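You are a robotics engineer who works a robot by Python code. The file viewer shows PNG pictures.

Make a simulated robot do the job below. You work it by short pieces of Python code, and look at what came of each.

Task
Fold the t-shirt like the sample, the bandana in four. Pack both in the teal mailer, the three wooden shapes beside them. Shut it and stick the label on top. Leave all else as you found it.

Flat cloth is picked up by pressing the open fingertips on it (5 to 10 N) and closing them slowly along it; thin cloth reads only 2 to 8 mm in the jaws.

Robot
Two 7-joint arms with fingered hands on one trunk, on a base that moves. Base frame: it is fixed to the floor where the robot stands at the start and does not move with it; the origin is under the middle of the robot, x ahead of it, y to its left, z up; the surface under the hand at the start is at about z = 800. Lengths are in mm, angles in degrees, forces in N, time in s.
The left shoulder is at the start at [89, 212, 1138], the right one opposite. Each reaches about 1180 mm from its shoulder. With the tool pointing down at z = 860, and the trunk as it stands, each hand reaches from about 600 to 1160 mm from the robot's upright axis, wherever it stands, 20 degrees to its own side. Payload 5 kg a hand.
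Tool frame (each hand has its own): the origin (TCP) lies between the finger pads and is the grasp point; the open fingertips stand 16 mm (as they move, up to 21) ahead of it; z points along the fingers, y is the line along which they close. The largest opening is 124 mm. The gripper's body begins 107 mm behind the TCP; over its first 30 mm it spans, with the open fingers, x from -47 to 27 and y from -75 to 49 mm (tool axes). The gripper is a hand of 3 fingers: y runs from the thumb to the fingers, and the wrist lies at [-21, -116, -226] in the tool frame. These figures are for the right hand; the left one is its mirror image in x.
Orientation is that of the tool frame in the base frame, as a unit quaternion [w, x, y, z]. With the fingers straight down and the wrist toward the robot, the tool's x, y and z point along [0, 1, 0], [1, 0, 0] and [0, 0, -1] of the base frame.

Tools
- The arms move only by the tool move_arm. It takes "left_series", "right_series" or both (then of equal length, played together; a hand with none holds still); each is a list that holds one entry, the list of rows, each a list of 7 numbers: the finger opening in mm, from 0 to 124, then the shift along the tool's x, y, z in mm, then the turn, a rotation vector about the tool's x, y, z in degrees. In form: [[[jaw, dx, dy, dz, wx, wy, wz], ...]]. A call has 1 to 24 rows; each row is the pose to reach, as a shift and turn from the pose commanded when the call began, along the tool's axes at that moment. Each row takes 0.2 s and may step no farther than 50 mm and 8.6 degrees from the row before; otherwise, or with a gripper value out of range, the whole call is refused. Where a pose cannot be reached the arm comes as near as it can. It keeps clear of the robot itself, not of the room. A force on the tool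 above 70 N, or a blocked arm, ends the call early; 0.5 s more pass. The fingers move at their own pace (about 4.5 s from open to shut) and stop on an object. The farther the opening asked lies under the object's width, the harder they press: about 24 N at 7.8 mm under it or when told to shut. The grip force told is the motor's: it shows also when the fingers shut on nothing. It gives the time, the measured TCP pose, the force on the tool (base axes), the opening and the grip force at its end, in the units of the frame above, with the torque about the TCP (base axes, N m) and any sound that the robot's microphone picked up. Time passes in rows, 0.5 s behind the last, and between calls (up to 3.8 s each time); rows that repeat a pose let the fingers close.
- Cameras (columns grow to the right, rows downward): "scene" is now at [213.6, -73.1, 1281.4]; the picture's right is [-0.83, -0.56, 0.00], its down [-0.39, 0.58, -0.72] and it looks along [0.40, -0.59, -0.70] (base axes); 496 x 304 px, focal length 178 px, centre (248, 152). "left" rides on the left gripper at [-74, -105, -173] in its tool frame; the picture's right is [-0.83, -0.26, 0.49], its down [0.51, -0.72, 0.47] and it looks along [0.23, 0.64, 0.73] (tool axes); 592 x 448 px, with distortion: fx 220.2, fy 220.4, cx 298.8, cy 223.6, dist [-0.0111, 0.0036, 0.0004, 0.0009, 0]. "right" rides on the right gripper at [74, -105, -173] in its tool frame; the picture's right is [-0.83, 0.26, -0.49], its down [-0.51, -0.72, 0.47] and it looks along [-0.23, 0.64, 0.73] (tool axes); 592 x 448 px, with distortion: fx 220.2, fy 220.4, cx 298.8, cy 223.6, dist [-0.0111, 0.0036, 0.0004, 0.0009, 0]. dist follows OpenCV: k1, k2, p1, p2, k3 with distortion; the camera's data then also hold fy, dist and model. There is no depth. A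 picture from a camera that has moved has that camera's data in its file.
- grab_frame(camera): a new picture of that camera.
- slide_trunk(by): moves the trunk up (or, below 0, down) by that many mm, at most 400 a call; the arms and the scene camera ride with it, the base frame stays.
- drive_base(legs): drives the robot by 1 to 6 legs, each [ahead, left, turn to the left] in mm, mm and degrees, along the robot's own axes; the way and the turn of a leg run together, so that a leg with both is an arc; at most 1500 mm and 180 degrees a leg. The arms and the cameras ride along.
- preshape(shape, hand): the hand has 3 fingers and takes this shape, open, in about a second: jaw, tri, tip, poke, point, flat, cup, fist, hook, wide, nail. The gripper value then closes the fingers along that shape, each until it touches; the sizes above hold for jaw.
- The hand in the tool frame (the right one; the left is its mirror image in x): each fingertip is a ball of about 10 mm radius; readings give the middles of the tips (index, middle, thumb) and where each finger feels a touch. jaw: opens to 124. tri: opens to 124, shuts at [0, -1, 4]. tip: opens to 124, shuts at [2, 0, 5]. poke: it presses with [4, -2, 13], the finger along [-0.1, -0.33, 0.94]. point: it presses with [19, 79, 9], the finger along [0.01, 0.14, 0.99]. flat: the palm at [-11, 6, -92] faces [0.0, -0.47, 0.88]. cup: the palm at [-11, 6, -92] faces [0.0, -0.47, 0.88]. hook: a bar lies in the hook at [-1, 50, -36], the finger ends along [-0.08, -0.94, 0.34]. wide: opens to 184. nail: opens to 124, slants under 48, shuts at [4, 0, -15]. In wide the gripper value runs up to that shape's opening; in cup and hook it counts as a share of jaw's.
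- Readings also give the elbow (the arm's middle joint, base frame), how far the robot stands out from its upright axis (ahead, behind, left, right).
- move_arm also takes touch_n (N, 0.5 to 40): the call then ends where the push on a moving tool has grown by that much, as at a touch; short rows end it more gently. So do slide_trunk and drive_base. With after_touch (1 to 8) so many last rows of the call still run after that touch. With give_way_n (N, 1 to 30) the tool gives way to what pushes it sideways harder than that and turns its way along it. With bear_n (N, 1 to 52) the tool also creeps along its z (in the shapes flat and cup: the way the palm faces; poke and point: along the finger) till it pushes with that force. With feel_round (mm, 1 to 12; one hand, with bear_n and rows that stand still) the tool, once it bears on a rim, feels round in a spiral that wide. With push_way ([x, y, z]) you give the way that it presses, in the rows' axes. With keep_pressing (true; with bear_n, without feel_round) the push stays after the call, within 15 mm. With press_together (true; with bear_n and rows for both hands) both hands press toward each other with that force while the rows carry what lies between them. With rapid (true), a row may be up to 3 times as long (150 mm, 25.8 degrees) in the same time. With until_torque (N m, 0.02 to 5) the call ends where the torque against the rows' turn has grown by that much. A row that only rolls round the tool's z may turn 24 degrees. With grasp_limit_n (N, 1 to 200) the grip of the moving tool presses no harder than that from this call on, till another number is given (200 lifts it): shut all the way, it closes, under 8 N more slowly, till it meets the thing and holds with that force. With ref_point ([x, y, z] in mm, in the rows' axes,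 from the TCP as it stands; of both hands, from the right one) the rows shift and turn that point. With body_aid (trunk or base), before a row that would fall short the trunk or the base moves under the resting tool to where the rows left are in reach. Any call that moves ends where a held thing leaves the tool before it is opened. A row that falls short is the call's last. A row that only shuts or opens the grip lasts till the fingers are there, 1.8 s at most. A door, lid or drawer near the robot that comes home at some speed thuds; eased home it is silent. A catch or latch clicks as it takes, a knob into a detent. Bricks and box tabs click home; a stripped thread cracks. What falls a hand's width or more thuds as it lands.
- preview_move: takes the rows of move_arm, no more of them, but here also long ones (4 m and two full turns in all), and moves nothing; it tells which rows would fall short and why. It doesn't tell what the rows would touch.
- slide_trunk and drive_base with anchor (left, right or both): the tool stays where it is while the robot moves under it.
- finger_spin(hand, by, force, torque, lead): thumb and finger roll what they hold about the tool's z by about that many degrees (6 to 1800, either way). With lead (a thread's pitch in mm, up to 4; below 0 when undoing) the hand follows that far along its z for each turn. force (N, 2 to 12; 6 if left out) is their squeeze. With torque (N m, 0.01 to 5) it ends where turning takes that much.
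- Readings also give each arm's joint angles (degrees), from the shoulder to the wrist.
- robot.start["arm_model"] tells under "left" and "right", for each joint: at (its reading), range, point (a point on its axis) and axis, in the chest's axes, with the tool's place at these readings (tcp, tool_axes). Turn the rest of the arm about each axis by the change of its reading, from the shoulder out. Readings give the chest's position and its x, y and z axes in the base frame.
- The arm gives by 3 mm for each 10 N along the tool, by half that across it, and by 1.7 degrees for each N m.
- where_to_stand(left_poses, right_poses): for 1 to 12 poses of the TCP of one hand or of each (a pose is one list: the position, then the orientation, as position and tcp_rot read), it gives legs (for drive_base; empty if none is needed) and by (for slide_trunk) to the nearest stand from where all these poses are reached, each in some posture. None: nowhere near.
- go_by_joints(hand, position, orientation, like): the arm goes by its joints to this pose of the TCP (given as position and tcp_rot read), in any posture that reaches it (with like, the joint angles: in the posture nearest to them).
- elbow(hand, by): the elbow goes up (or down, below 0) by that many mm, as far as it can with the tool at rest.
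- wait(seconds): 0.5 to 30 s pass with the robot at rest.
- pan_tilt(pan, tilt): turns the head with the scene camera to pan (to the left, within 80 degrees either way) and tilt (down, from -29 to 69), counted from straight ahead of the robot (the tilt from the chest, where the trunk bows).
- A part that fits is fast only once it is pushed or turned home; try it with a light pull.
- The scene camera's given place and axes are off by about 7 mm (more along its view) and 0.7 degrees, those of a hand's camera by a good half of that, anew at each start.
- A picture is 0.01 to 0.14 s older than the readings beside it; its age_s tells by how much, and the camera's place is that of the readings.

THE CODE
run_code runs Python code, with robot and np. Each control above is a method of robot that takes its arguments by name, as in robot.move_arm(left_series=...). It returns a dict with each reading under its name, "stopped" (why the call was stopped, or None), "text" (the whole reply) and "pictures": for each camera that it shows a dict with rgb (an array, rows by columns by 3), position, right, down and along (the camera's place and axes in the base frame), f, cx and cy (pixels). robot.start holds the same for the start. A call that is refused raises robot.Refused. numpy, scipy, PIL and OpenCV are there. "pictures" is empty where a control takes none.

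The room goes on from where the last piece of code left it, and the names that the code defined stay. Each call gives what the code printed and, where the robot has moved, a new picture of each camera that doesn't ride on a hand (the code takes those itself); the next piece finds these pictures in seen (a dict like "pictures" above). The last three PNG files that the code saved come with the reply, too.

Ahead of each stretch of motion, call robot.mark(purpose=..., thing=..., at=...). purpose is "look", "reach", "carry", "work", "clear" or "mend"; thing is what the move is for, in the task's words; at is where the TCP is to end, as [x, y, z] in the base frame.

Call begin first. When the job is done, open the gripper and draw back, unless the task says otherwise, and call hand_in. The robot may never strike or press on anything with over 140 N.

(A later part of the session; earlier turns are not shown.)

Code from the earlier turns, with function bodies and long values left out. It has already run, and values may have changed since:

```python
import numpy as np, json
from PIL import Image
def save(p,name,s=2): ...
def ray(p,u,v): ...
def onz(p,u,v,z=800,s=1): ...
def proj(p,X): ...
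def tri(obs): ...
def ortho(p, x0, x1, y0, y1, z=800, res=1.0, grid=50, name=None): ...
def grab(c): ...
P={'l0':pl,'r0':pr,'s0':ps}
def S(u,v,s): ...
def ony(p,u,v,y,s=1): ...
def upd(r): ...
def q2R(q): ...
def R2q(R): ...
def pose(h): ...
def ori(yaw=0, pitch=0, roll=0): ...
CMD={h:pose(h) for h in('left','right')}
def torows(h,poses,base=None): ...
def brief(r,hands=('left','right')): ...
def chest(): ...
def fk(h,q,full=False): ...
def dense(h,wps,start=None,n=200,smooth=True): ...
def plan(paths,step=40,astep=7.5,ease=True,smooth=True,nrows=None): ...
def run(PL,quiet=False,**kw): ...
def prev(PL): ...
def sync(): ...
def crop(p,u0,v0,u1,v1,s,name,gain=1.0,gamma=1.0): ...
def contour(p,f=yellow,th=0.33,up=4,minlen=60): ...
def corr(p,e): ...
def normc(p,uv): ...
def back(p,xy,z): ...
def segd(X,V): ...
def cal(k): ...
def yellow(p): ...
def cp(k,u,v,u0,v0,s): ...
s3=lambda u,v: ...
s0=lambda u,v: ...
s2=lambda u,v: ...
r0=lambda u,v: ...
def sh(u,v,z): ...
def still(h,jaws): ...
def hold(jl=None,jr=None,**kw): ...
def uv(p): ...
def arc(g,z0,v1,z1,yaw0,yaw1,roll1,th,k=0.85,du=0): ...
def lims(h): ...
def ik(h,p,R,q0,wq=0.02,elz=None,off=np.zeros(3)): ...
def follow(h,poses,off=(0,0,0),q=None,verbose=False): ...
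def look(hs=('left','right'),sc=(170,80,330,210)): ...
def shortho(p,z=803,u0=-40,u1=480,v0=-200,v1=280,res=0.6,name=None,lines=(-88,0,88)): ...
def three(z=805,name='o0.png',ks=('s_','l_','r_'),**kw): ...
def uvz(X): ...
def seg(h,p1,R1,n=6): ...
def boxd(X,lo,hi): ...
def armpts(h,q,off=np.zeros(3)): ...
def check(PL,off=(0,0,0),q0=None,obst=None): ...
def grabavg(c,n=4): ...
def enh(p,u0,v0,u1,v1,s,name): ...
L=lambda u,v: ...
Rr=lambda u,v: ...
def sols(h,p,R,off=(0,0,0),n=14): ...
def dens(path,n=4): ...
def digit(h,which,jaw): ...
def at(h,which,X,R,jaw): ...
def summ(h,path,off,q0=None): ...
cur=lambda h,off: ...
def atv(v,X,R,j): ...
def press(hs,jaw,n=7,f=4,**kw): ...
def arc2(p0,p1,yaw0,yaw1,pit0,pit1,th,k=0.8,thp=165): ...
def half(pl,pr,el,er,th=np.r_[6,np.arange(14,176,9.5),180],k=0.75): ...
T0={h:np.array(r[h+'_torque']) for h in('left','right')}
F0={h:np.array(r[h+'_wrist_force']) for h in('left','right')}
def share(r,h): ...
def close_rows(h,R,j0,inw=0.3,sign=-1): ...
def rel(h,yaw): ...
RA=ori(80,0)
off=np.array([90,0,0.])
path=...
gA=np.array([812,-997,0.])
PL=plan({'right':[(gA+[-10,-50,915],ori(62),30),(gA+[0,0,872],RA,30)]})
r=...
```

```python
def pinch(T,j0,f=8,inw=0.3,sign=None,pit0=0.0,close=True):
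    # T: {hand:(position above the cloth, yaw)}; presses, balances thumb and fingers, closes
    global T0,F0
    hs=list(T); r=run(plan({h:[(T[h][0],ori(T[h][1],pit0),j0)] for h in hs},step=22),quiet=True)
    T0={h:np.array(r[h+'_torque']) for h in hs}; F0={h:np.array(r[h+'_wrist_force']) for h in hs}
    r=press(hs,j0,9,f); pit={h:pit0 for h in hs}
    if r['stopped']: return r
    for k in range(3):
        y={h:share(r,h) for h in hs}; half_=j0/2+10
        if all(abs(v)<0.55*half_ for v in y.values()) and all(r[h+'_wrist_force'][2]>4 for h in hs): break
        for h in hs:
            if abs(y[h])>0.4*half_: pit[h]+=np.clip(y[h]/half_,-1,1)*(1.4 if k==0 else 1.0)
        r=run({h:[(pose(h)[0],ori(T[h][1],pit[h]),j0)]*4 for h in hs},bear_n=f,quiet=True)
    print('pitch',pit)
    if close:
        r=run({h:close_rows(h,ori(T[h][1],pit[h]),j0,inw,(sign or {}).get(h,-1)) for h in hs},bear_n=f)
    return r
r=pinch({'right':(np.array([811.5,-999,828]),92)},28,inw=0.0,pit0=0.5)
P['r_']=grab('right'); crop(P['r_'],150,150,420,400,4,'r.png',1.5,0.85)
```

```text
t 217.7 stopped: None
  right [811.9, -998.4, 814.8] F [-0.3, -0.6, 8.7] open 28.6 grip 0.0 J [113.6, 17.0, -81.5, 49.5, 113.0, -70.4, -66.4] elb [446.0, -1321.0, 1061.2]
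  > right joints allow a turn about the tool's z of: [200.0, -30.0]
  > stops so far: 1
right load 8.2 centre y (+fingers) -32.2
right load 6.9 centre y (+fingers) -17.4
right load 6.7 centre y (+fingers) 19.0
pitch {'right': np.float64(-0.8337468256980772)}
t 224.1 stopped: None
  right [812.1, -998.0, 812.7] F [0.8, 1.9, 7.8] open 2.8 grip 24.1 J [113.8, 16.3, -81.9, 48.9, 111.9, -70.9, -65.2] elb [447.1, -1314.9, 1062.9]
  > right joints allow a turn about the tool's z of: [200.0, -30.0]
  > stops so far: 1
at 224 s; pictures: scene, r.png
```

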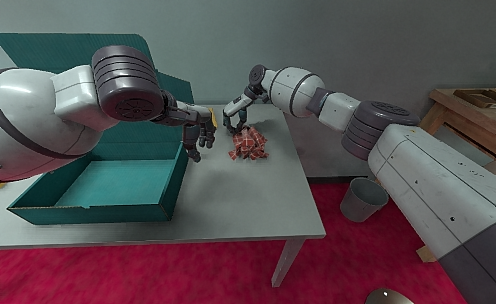

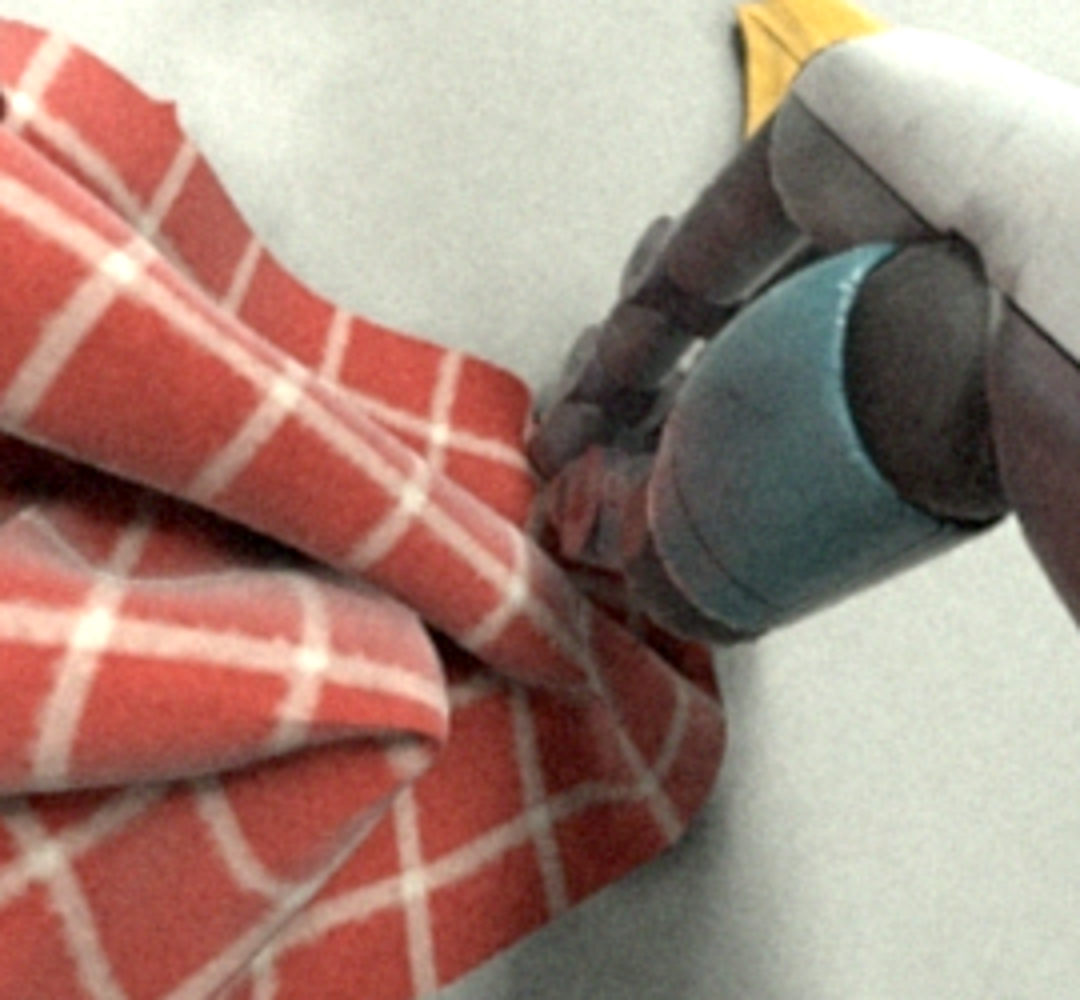

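```python
p,R=pose('right'); R=CMD['right'][1]
robot.mark(purpose='work',thing='bandana',at=[540,-1110,1225])
sv=dict(CMD); A=[(p+[0,0,dz],R,0) for dz in(5,14,28)]; CMD['right']=A[-1][:2]
B=plan({'right':[([790,-1020,930],ori(80,0),0),([680,-1080,1100],ori(50,5),0),([540,-1110,1225],ori(15,15),0)]},step=30,ease=True); CMD.update(sv)
PL={'right':A+B['right']}
r=prev(PL)
if check(PL) and 'every row is in reach' in r['text']:
    r=run(PL)
    look(sc=(170,20,370,260))
```

```text
21 rows: every row is in reach
right fingertips at the last pose, as now bent (base frame): [[546.0, -1102.0, 1218.0], [550.0, -1125.0, 1220.0], [537.0, -1114.0, 1219.0]]
right ik err 0.0 margin 18.5 table (82, 13, 0) {'lid': (182, 13, 0), 'box': (202, 13, 0), 'wingL': (512, 13, 0), 'wingR': (124, 13, 8), 'post': (273, 3, 16)} q [150.8  53.8 -81.4 125.5  76.3 -78.4  61.1] elbow [  258.6 -1580.9  1284.8]
t 225.3 stopped: stopped in row 5 (right hand): the held thing left the tool; the commanded pose is now the measured one
  right [808.8, -1002.5, 853.9] F [0.4, -0.3, 0.2] open 0.0 grip 14.5 J [115.7, 18.6, -80.6, 53.4, 110.8, -71.3, -60.2] elb [444.9, -1334.0, 1079.0]
  > right joints allow a turn about the tool's z of: [200.0, -30.0]
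  > stops so far: 1
  > stopped in row 5 (right hand): the held thing left the tool; the commanded pose is now the measured one
at 225 s; pictures: scene, l.png, r.png, s.png
```

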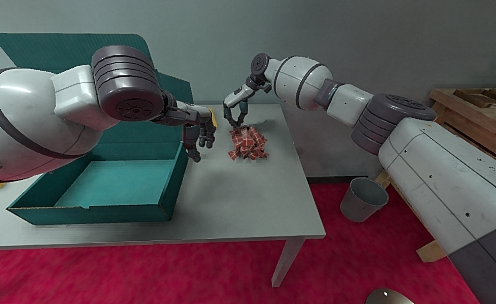

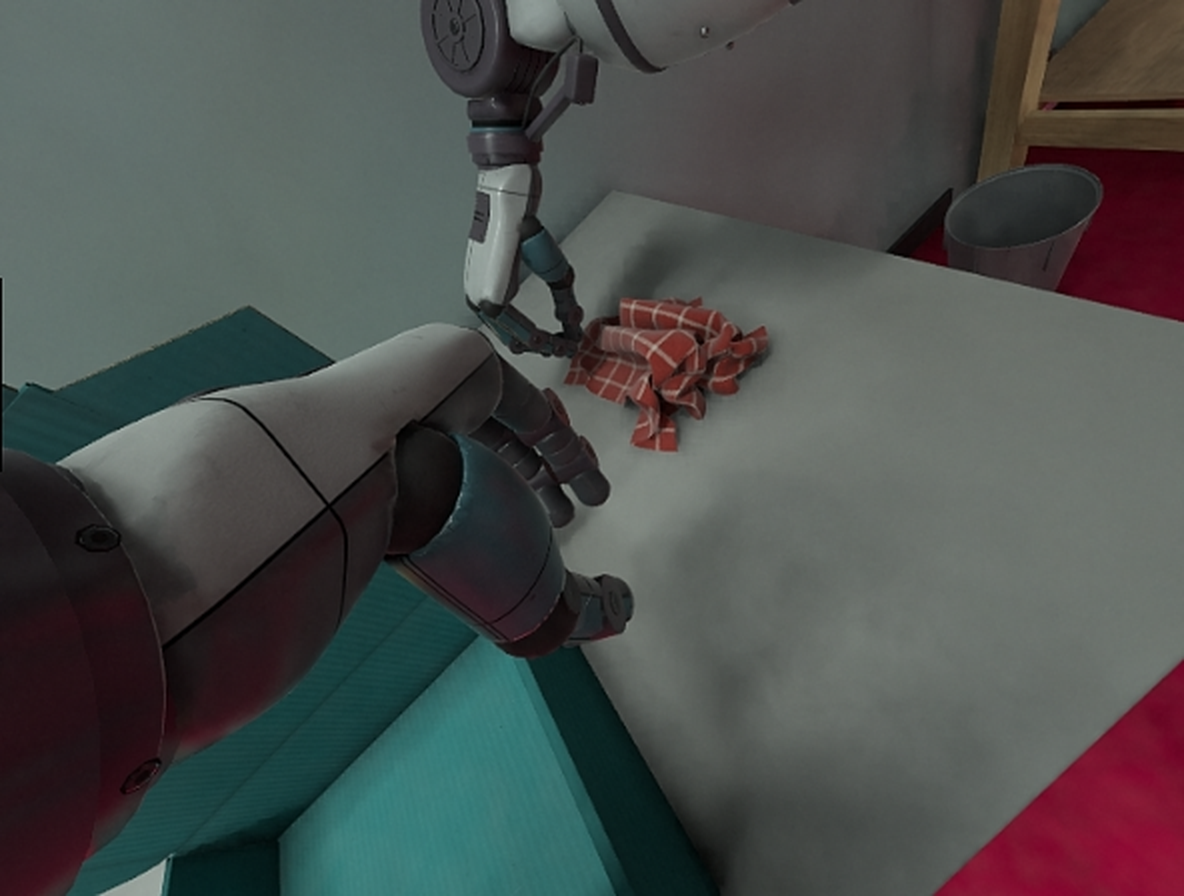

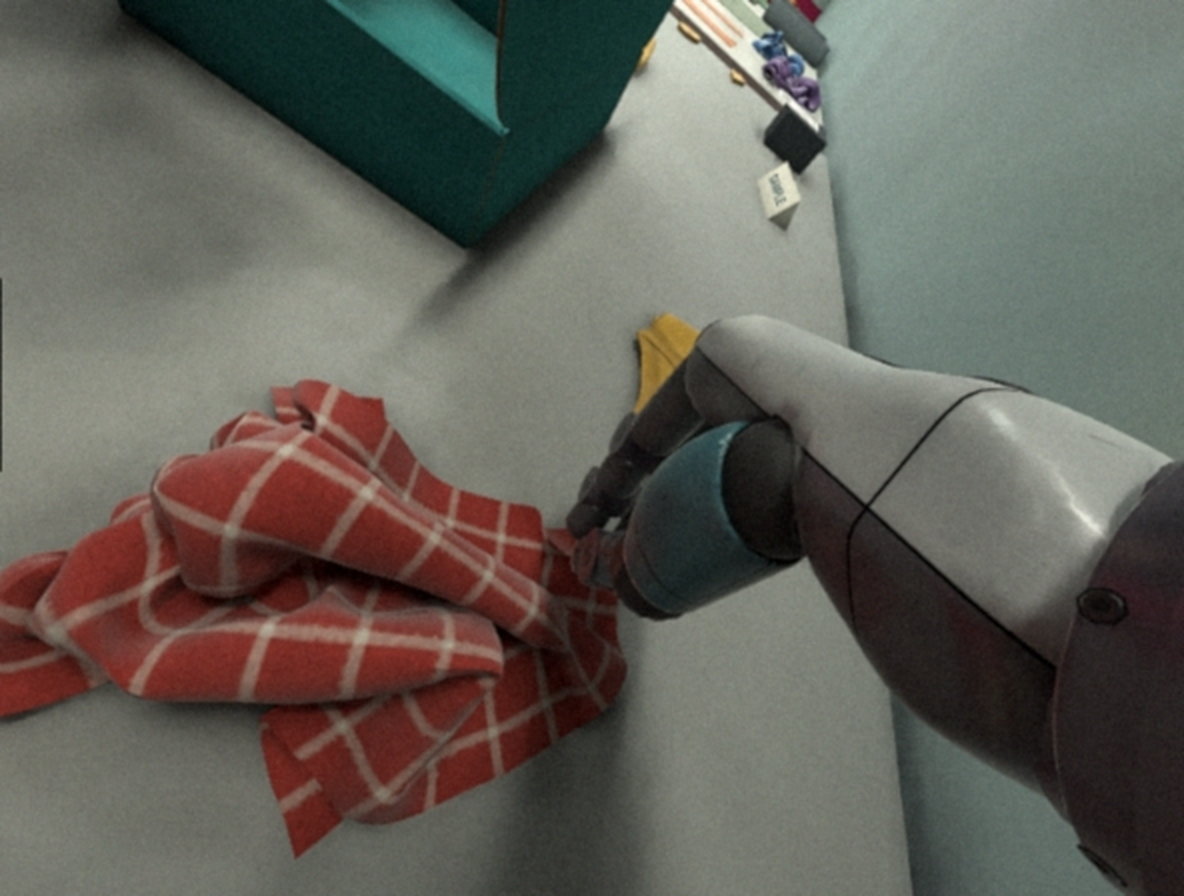

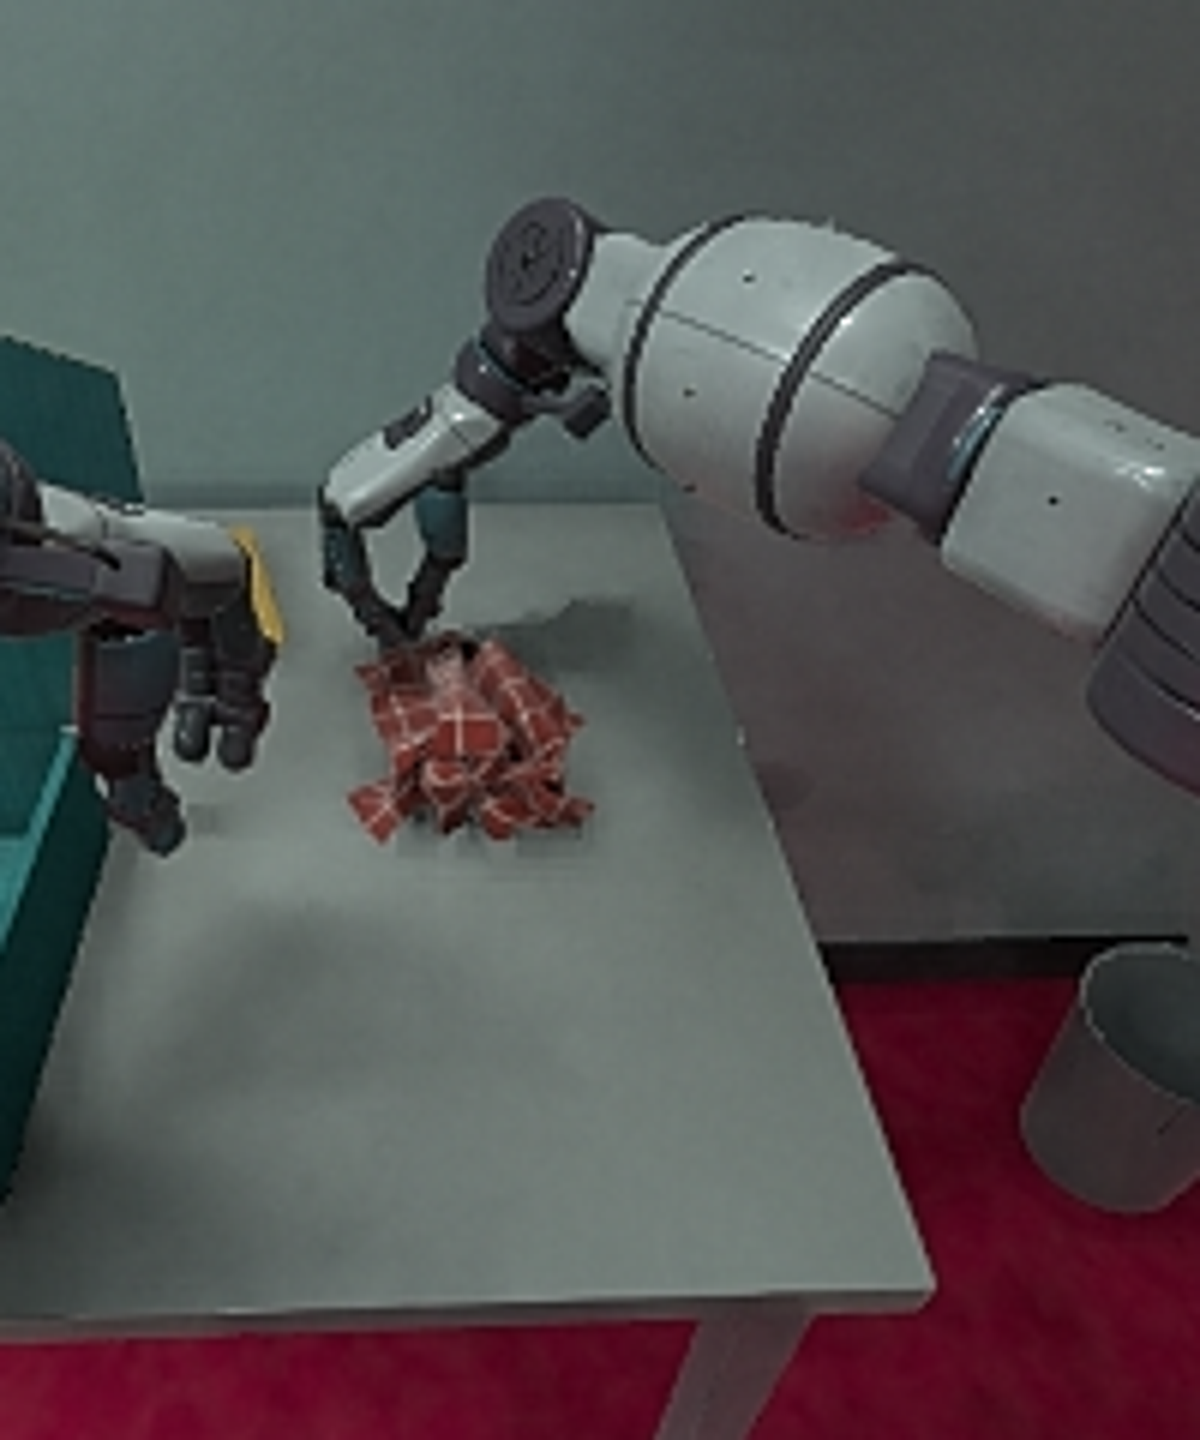

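```python
robot.mark(purpose='mend',thing='bandana',at=[808,-1000,815])
r=run({'right':[([808,-1003,856],ori(90,0),j) for j in(12,24,34,40,40,40,40)]})
P['r_']=grabavg('right'); P['l_']=grabavg('left'); crop(P['r_'],170,170,390,380,5,'r.png',1.6,0.85); crop(P['l_'],265,140,345,215,12,'l.png',1.7,0.85)
Image.fromarray(np.clip(ortho(cal('r_'),720,880,-1080,-920,z=803,res=0.2,grid=20)*1.6,0,255).astype(np.uint8)).save('o0.png')
```

```text
t 228.1 stopped: None
  right [808.1, -1002.5, 855.5] F [0.1, 0.0, 0.0] open 39.8 grip 0.0 J [115.4, 18.9, -80.0, 53.6, 111.2, -71.6, -60.9] elb [445.0, -1335.9, 1077.9]
  > right joints allow a turn about the tool's z of: [200.0, -30.0]
  > stops so far: 1
at 228 s; pictures: scene, r.png, l.png, o0.png
```

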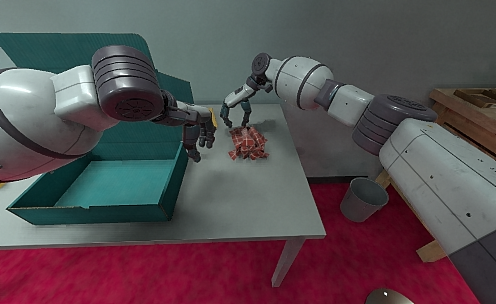

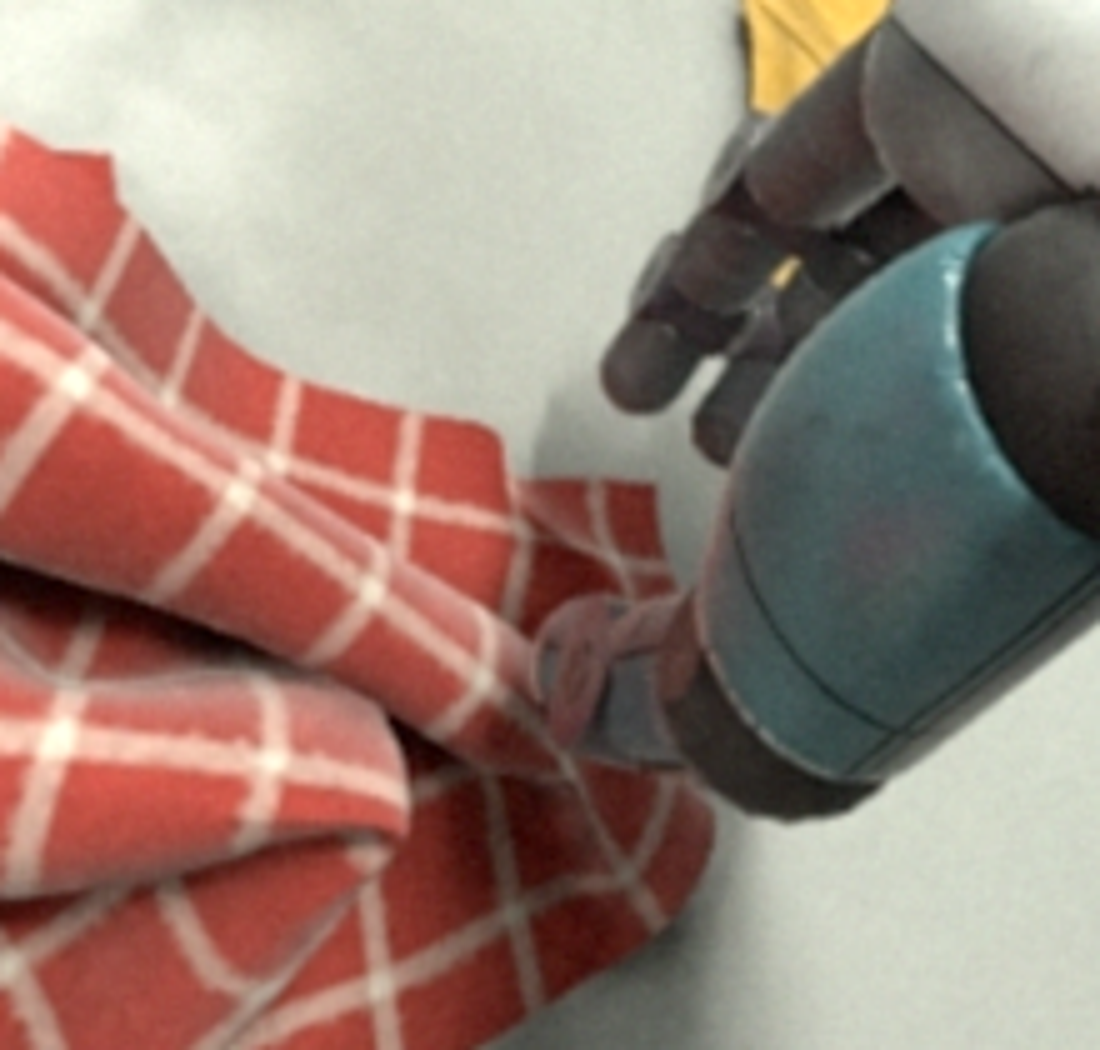

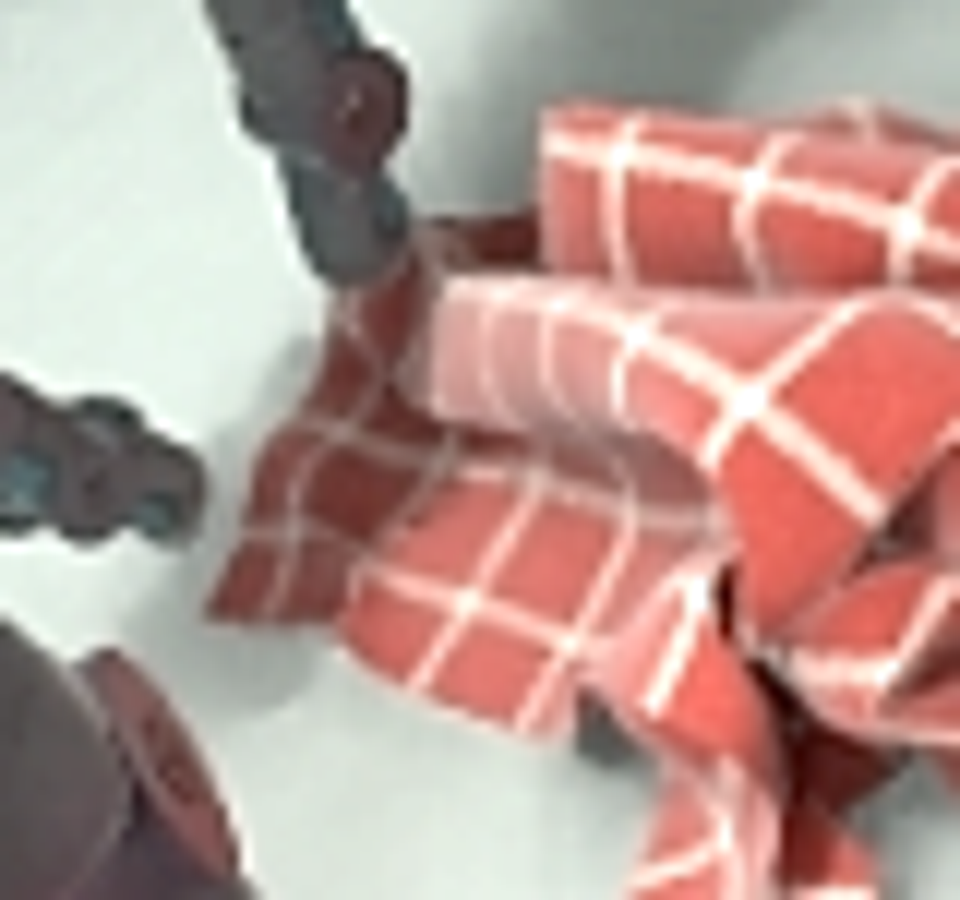

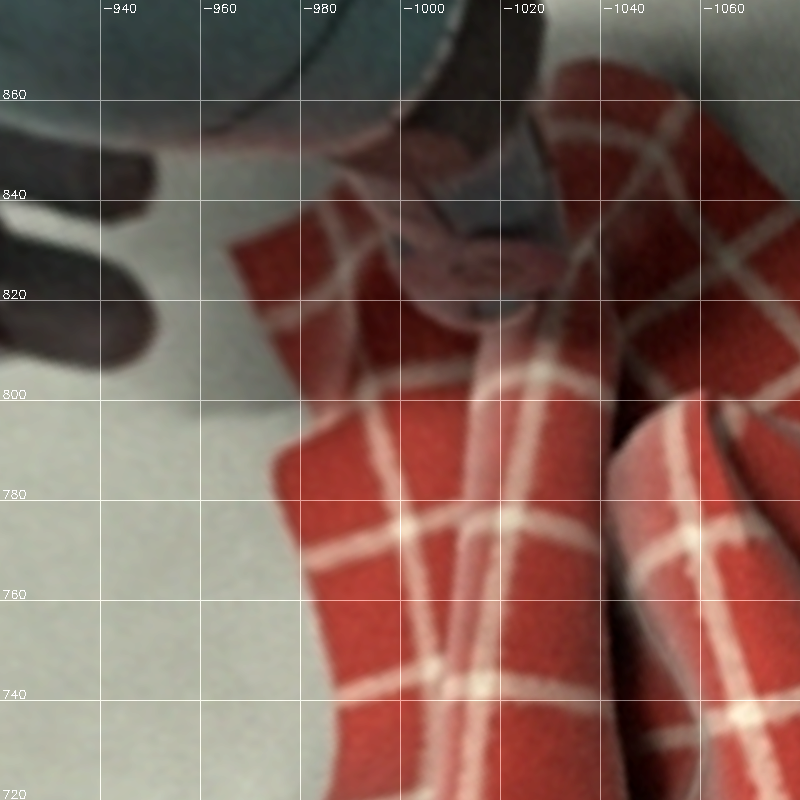

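```python
r=pinch({'right':(np.array([816.5,-1009,830]),98)},37,inw=0.0,pit0=-0.5)
print(r['right_fingertips'])
P['r_']=grab('right'); P['l_']=grab('left'); crop(P['r_'],170,170,390,380,5,'r.png',1.6,0.85); crop(P['l_'],255,140,345,215,11,'l.png',1.7,0.85)
```

```text
t 232.0 stopped: None
  right [816.8, -1008.8, 814.6] F [0.2, -0.3, 7.9] open 35.0 grip 0.0 J [113.1, 14.3, -78.4, 43.5, 111.4, -76.8, -73.7] elb [450.0, -1298.9, 1057.9]
  > right_touch: [[14.1, 29.1, 16.2], -, -]
  > right joints allow a turn about the tool's z of: [210.0, -20.0]
  > stops so far: 1
right load 7.8 centre y (+fingers) 22.6
right load 8.2 centre y (+fingers) -25.6
right load 9.0 centre y (+fingers) -20.7
pitch {'right': np.float64(-1.0154229259563659)}
t 239.0 stopped: None
  right [816.9, -1007.5, 813.1] F [-0.5, 1.9, 8.7] open 6.4 grip 24.2 J [113.1, 14.1, -78.4, 43.7, 110.5, -76.7, -73.3] elb [449.9, -1297.9, 1058.0]
  > right_touch: [[14.3, 10.7, 14.9], -, -]
  > right joints allow a turn about the tool's z of: [210.0, -20.0]
  > stops so far: 1
[[8.5, 9.8, 3.9], [-15.0, 10.2, 3.6], [0.7, -6.8, 1.0]]
at 239 s; pictures: scene, r.png, l.png
```

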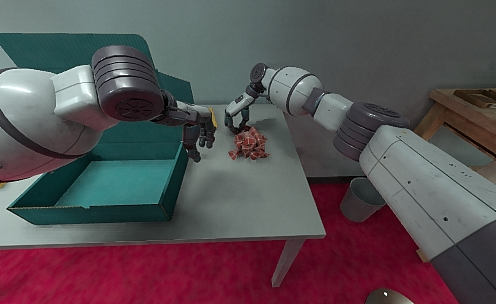

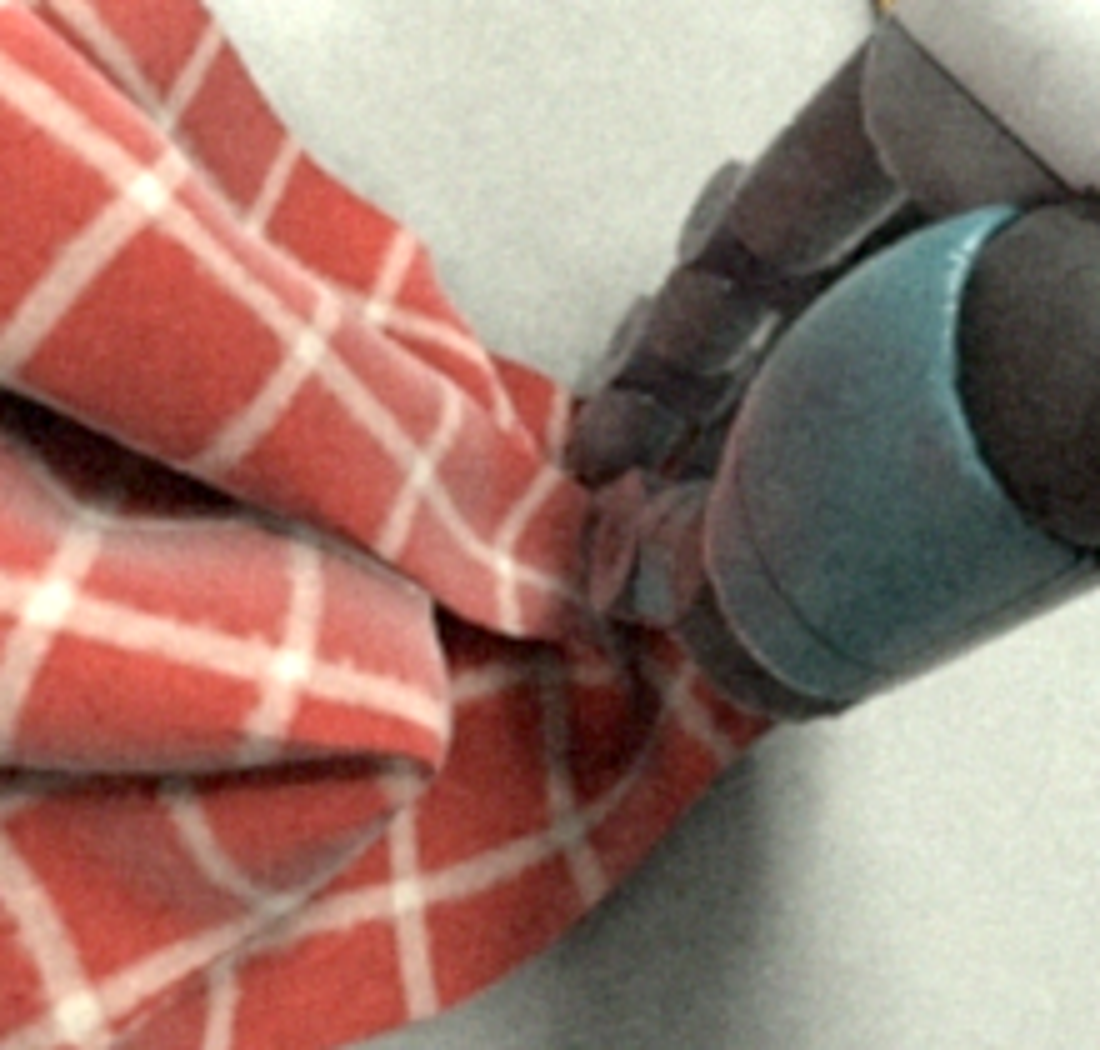

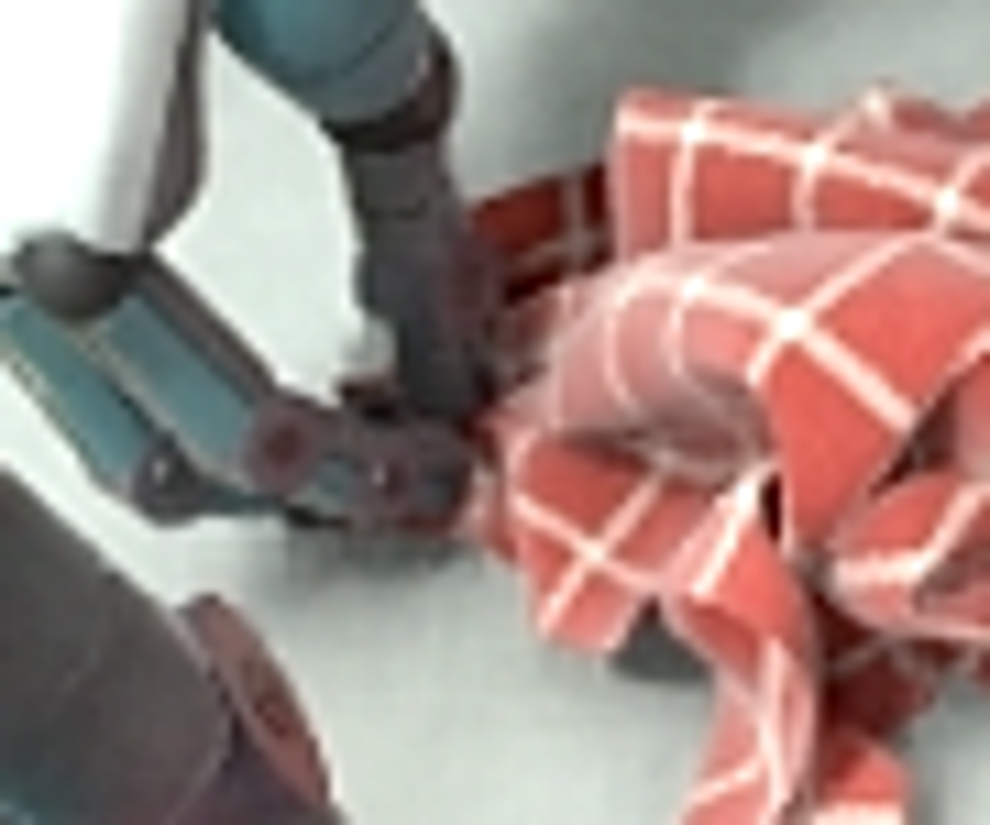

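```python
p,R=pose('right'); R=CMD['right'][1]
robot.mark(purpose='work',thing='bandana',at=[540,-1110,1215])
sv=dict(CMD); A=[(p+[0,0,dz],R,0) for dz in(5,14,28)]; CMD['right']=A[-1][:2]
B=plan({'right':[([790,-1025,930],ori(84,0),0),([680,-1080,1100],ori(50,5),0),([540,-1110,1215],ori(15,15),0)]},step=30,ease=True); CMD.update(sv)
PL={'right':A+B['right']}
r=prev(PL)
if check(PL) and 'every row is in reach' in r['text']:
    r=run(PL)
    look(sc=(170,20,370,260))
```

```text
21 rows: every row is in reach
right fingertips at the last pose, as now bent (base frame): [[547.0, -1098.0, 1210.0], [553.0, -1122.0, 1211.0], [533.0, -1112.0, 1209.0]]
right ik err 0.0 margin 17.6 table (83, 13, 0) {'lid': (189, 13, 0), 'box': (210, 13, 0), 'wingL': (521, 13, 0), 'wingR': (125, 13, 8), 'post': (261, 3, 16)} q [145.8  53.7 -76.7 126.4  74.3 -80.7  61. ] elbow [  269.9 -1580.3  1263. ]
t 244.2 stopped: None
  right [539.6, -1110.5, 1211.5] F [0.0, -0.3, 0.0] open 5.9 grip 23.6 J [146.6, 53.9, -78.1, 127.0, 73.9, -80.1, 61.7] elb [268.0, -1582.1, 1266.1]
  > right joints allow a turn about the tool's z of: [110.0, -220.0]
  > stops so far: 1
at 247 s; pictures: scene, l.png, r.png, s.png
```

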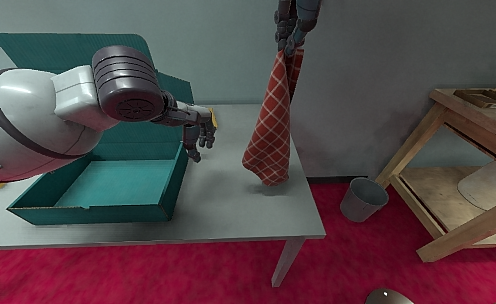

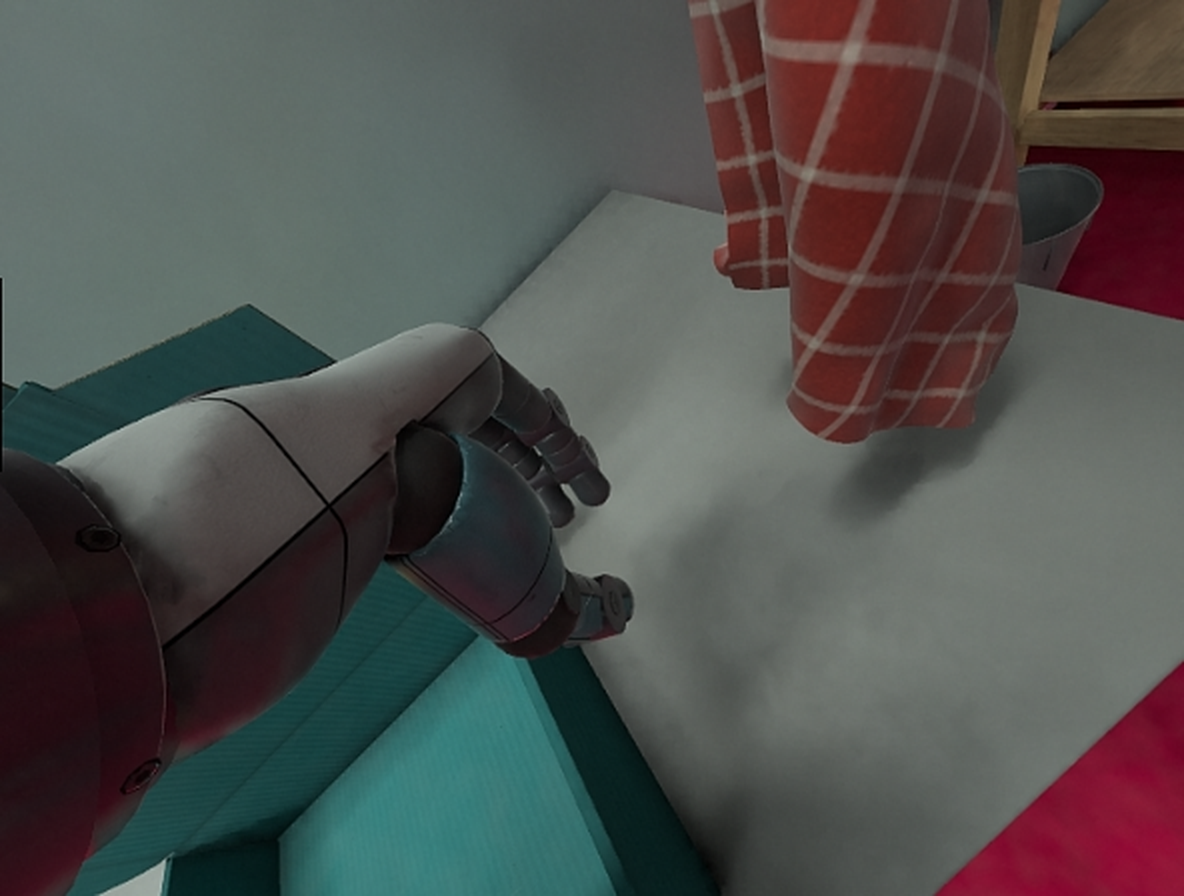

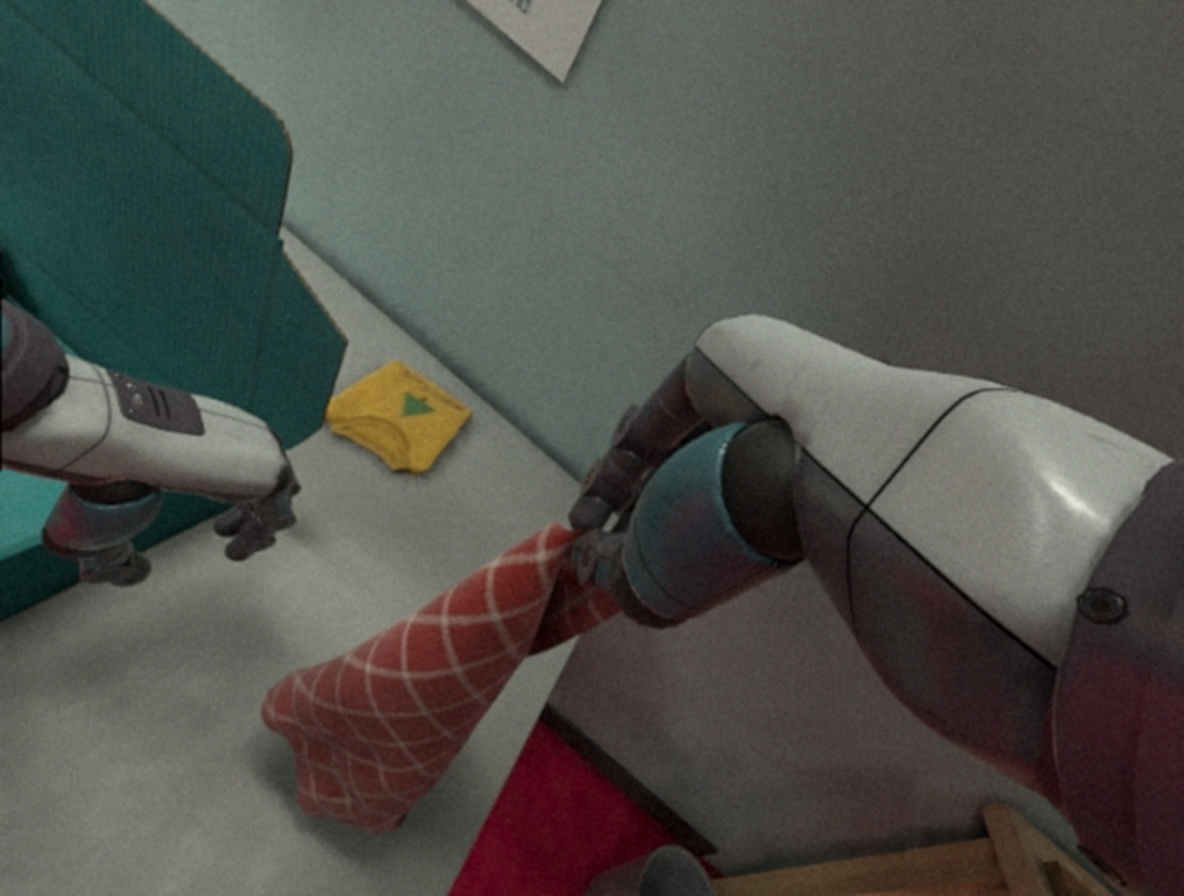

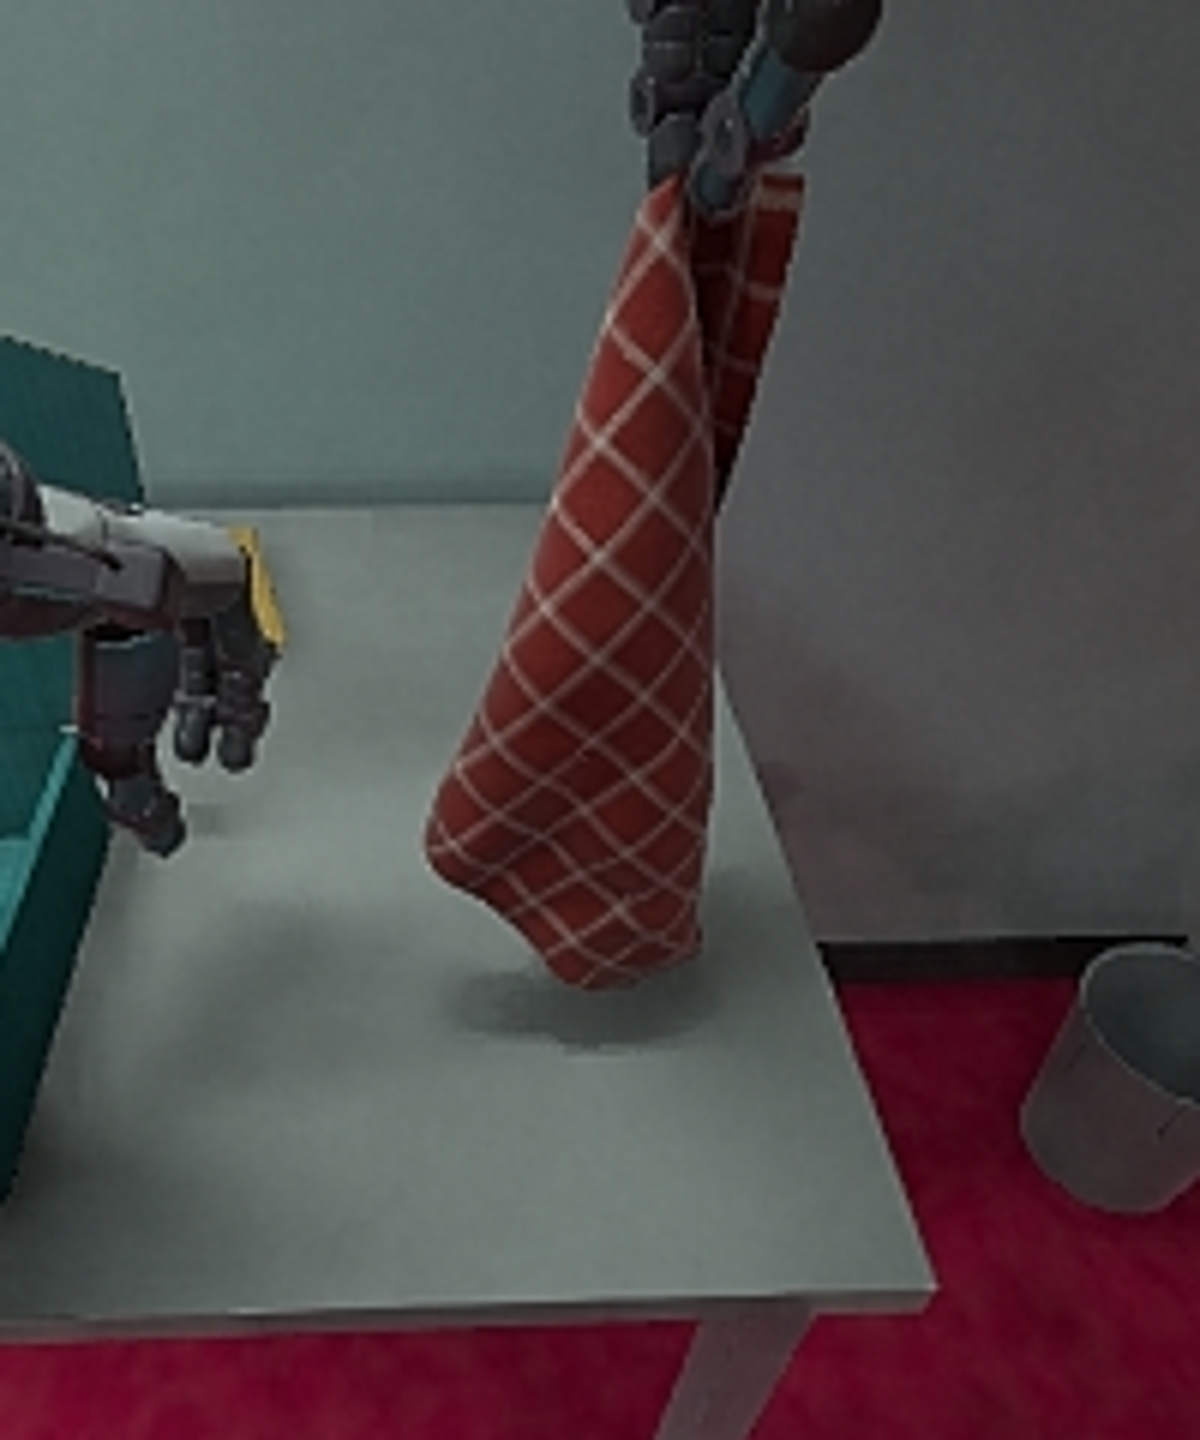

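```python
PL=plan({'right':[([500,-1120,1270],ori(85,15),0)],'left':[([480,-915,1020],ori(-10,0,-55),45)]},step=30,astep=6)
r=prev(PL)
if check(PL) and 'every row is in reach' in r['text']:
    robot.mark(purpose='reach',thing='bandana',at=[480,-1030,1000])
    r=run(PL)
    r=upd(robot.wait(seconds=1.0))
    look(sc=(190,0,350,210))
```

```text
13 rows: every row is in reach
left fingertips at the last pose, as now bent (base frame): [[507.0, -929.0, 1024.0], [510.0, -915.0, 1004.0], [450.0, -913.0, 1018.0]]
right fingertips at the last pose, as now bent (base frame): [[492.0, -1107.0, 1265.0], [515.0, -1111.0, 1266.0], [499.0, -1126.0, 1264.0]]
right ik err 0.0 margin 17.9 table (378, 0, 12) {'lid': (308, 13, 0), 'box': (499, 13, 0), 'wingL': (675, 13, 0), 'wingR': (279, 13, 0), 'post': (222, 3, 8)} q [132.7  53.5 -60.4 105.  128.5 -75.8 -22.6] elbow [  288.  -1582.   1204.4]
left ik err 0.0 margin 10.2 table (185, 3, 1) {'lid': (106, 13, 5), 'box': (121, 3, 0), 'wingL': (261, 4, 0), 'wingR': (86, 13, 0), 'post': (847, 11, 0)} q [ 87.9  70.9 -50.8 133.8  83.9 -38.4  68.7] elbow [ 142.4 -350.1 1049.2]
t 251.3 stopped: None
  right [498.1, -1119.9, 1266.5] F [-0.1, 0.0, 0.0] open 1.7 grip 24.5 J [133.5, 54.2, -61.8, 105.8, 128.9, -74.6, -23.1] elb [282.9, -1586.0, 1206.9]
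  left [480.3, -914.8, 1020.0] F [0.2, -0.4, -0.4] open 43.4 grip 0.0 J [86.9, 70.5, -49.7, 133.7, 84.1, -39.0, 68.4] elb [143.0, -351.0, 1045.9]
  > left joints allow a turn about the tool's z of: [220.0, -120.0]
  > right joints allow a turn about the tool's z of: [160.0, -110.0]
  > stops so far: 1
at 253 s; pictures: scene, l.png, r.png, s.png
```

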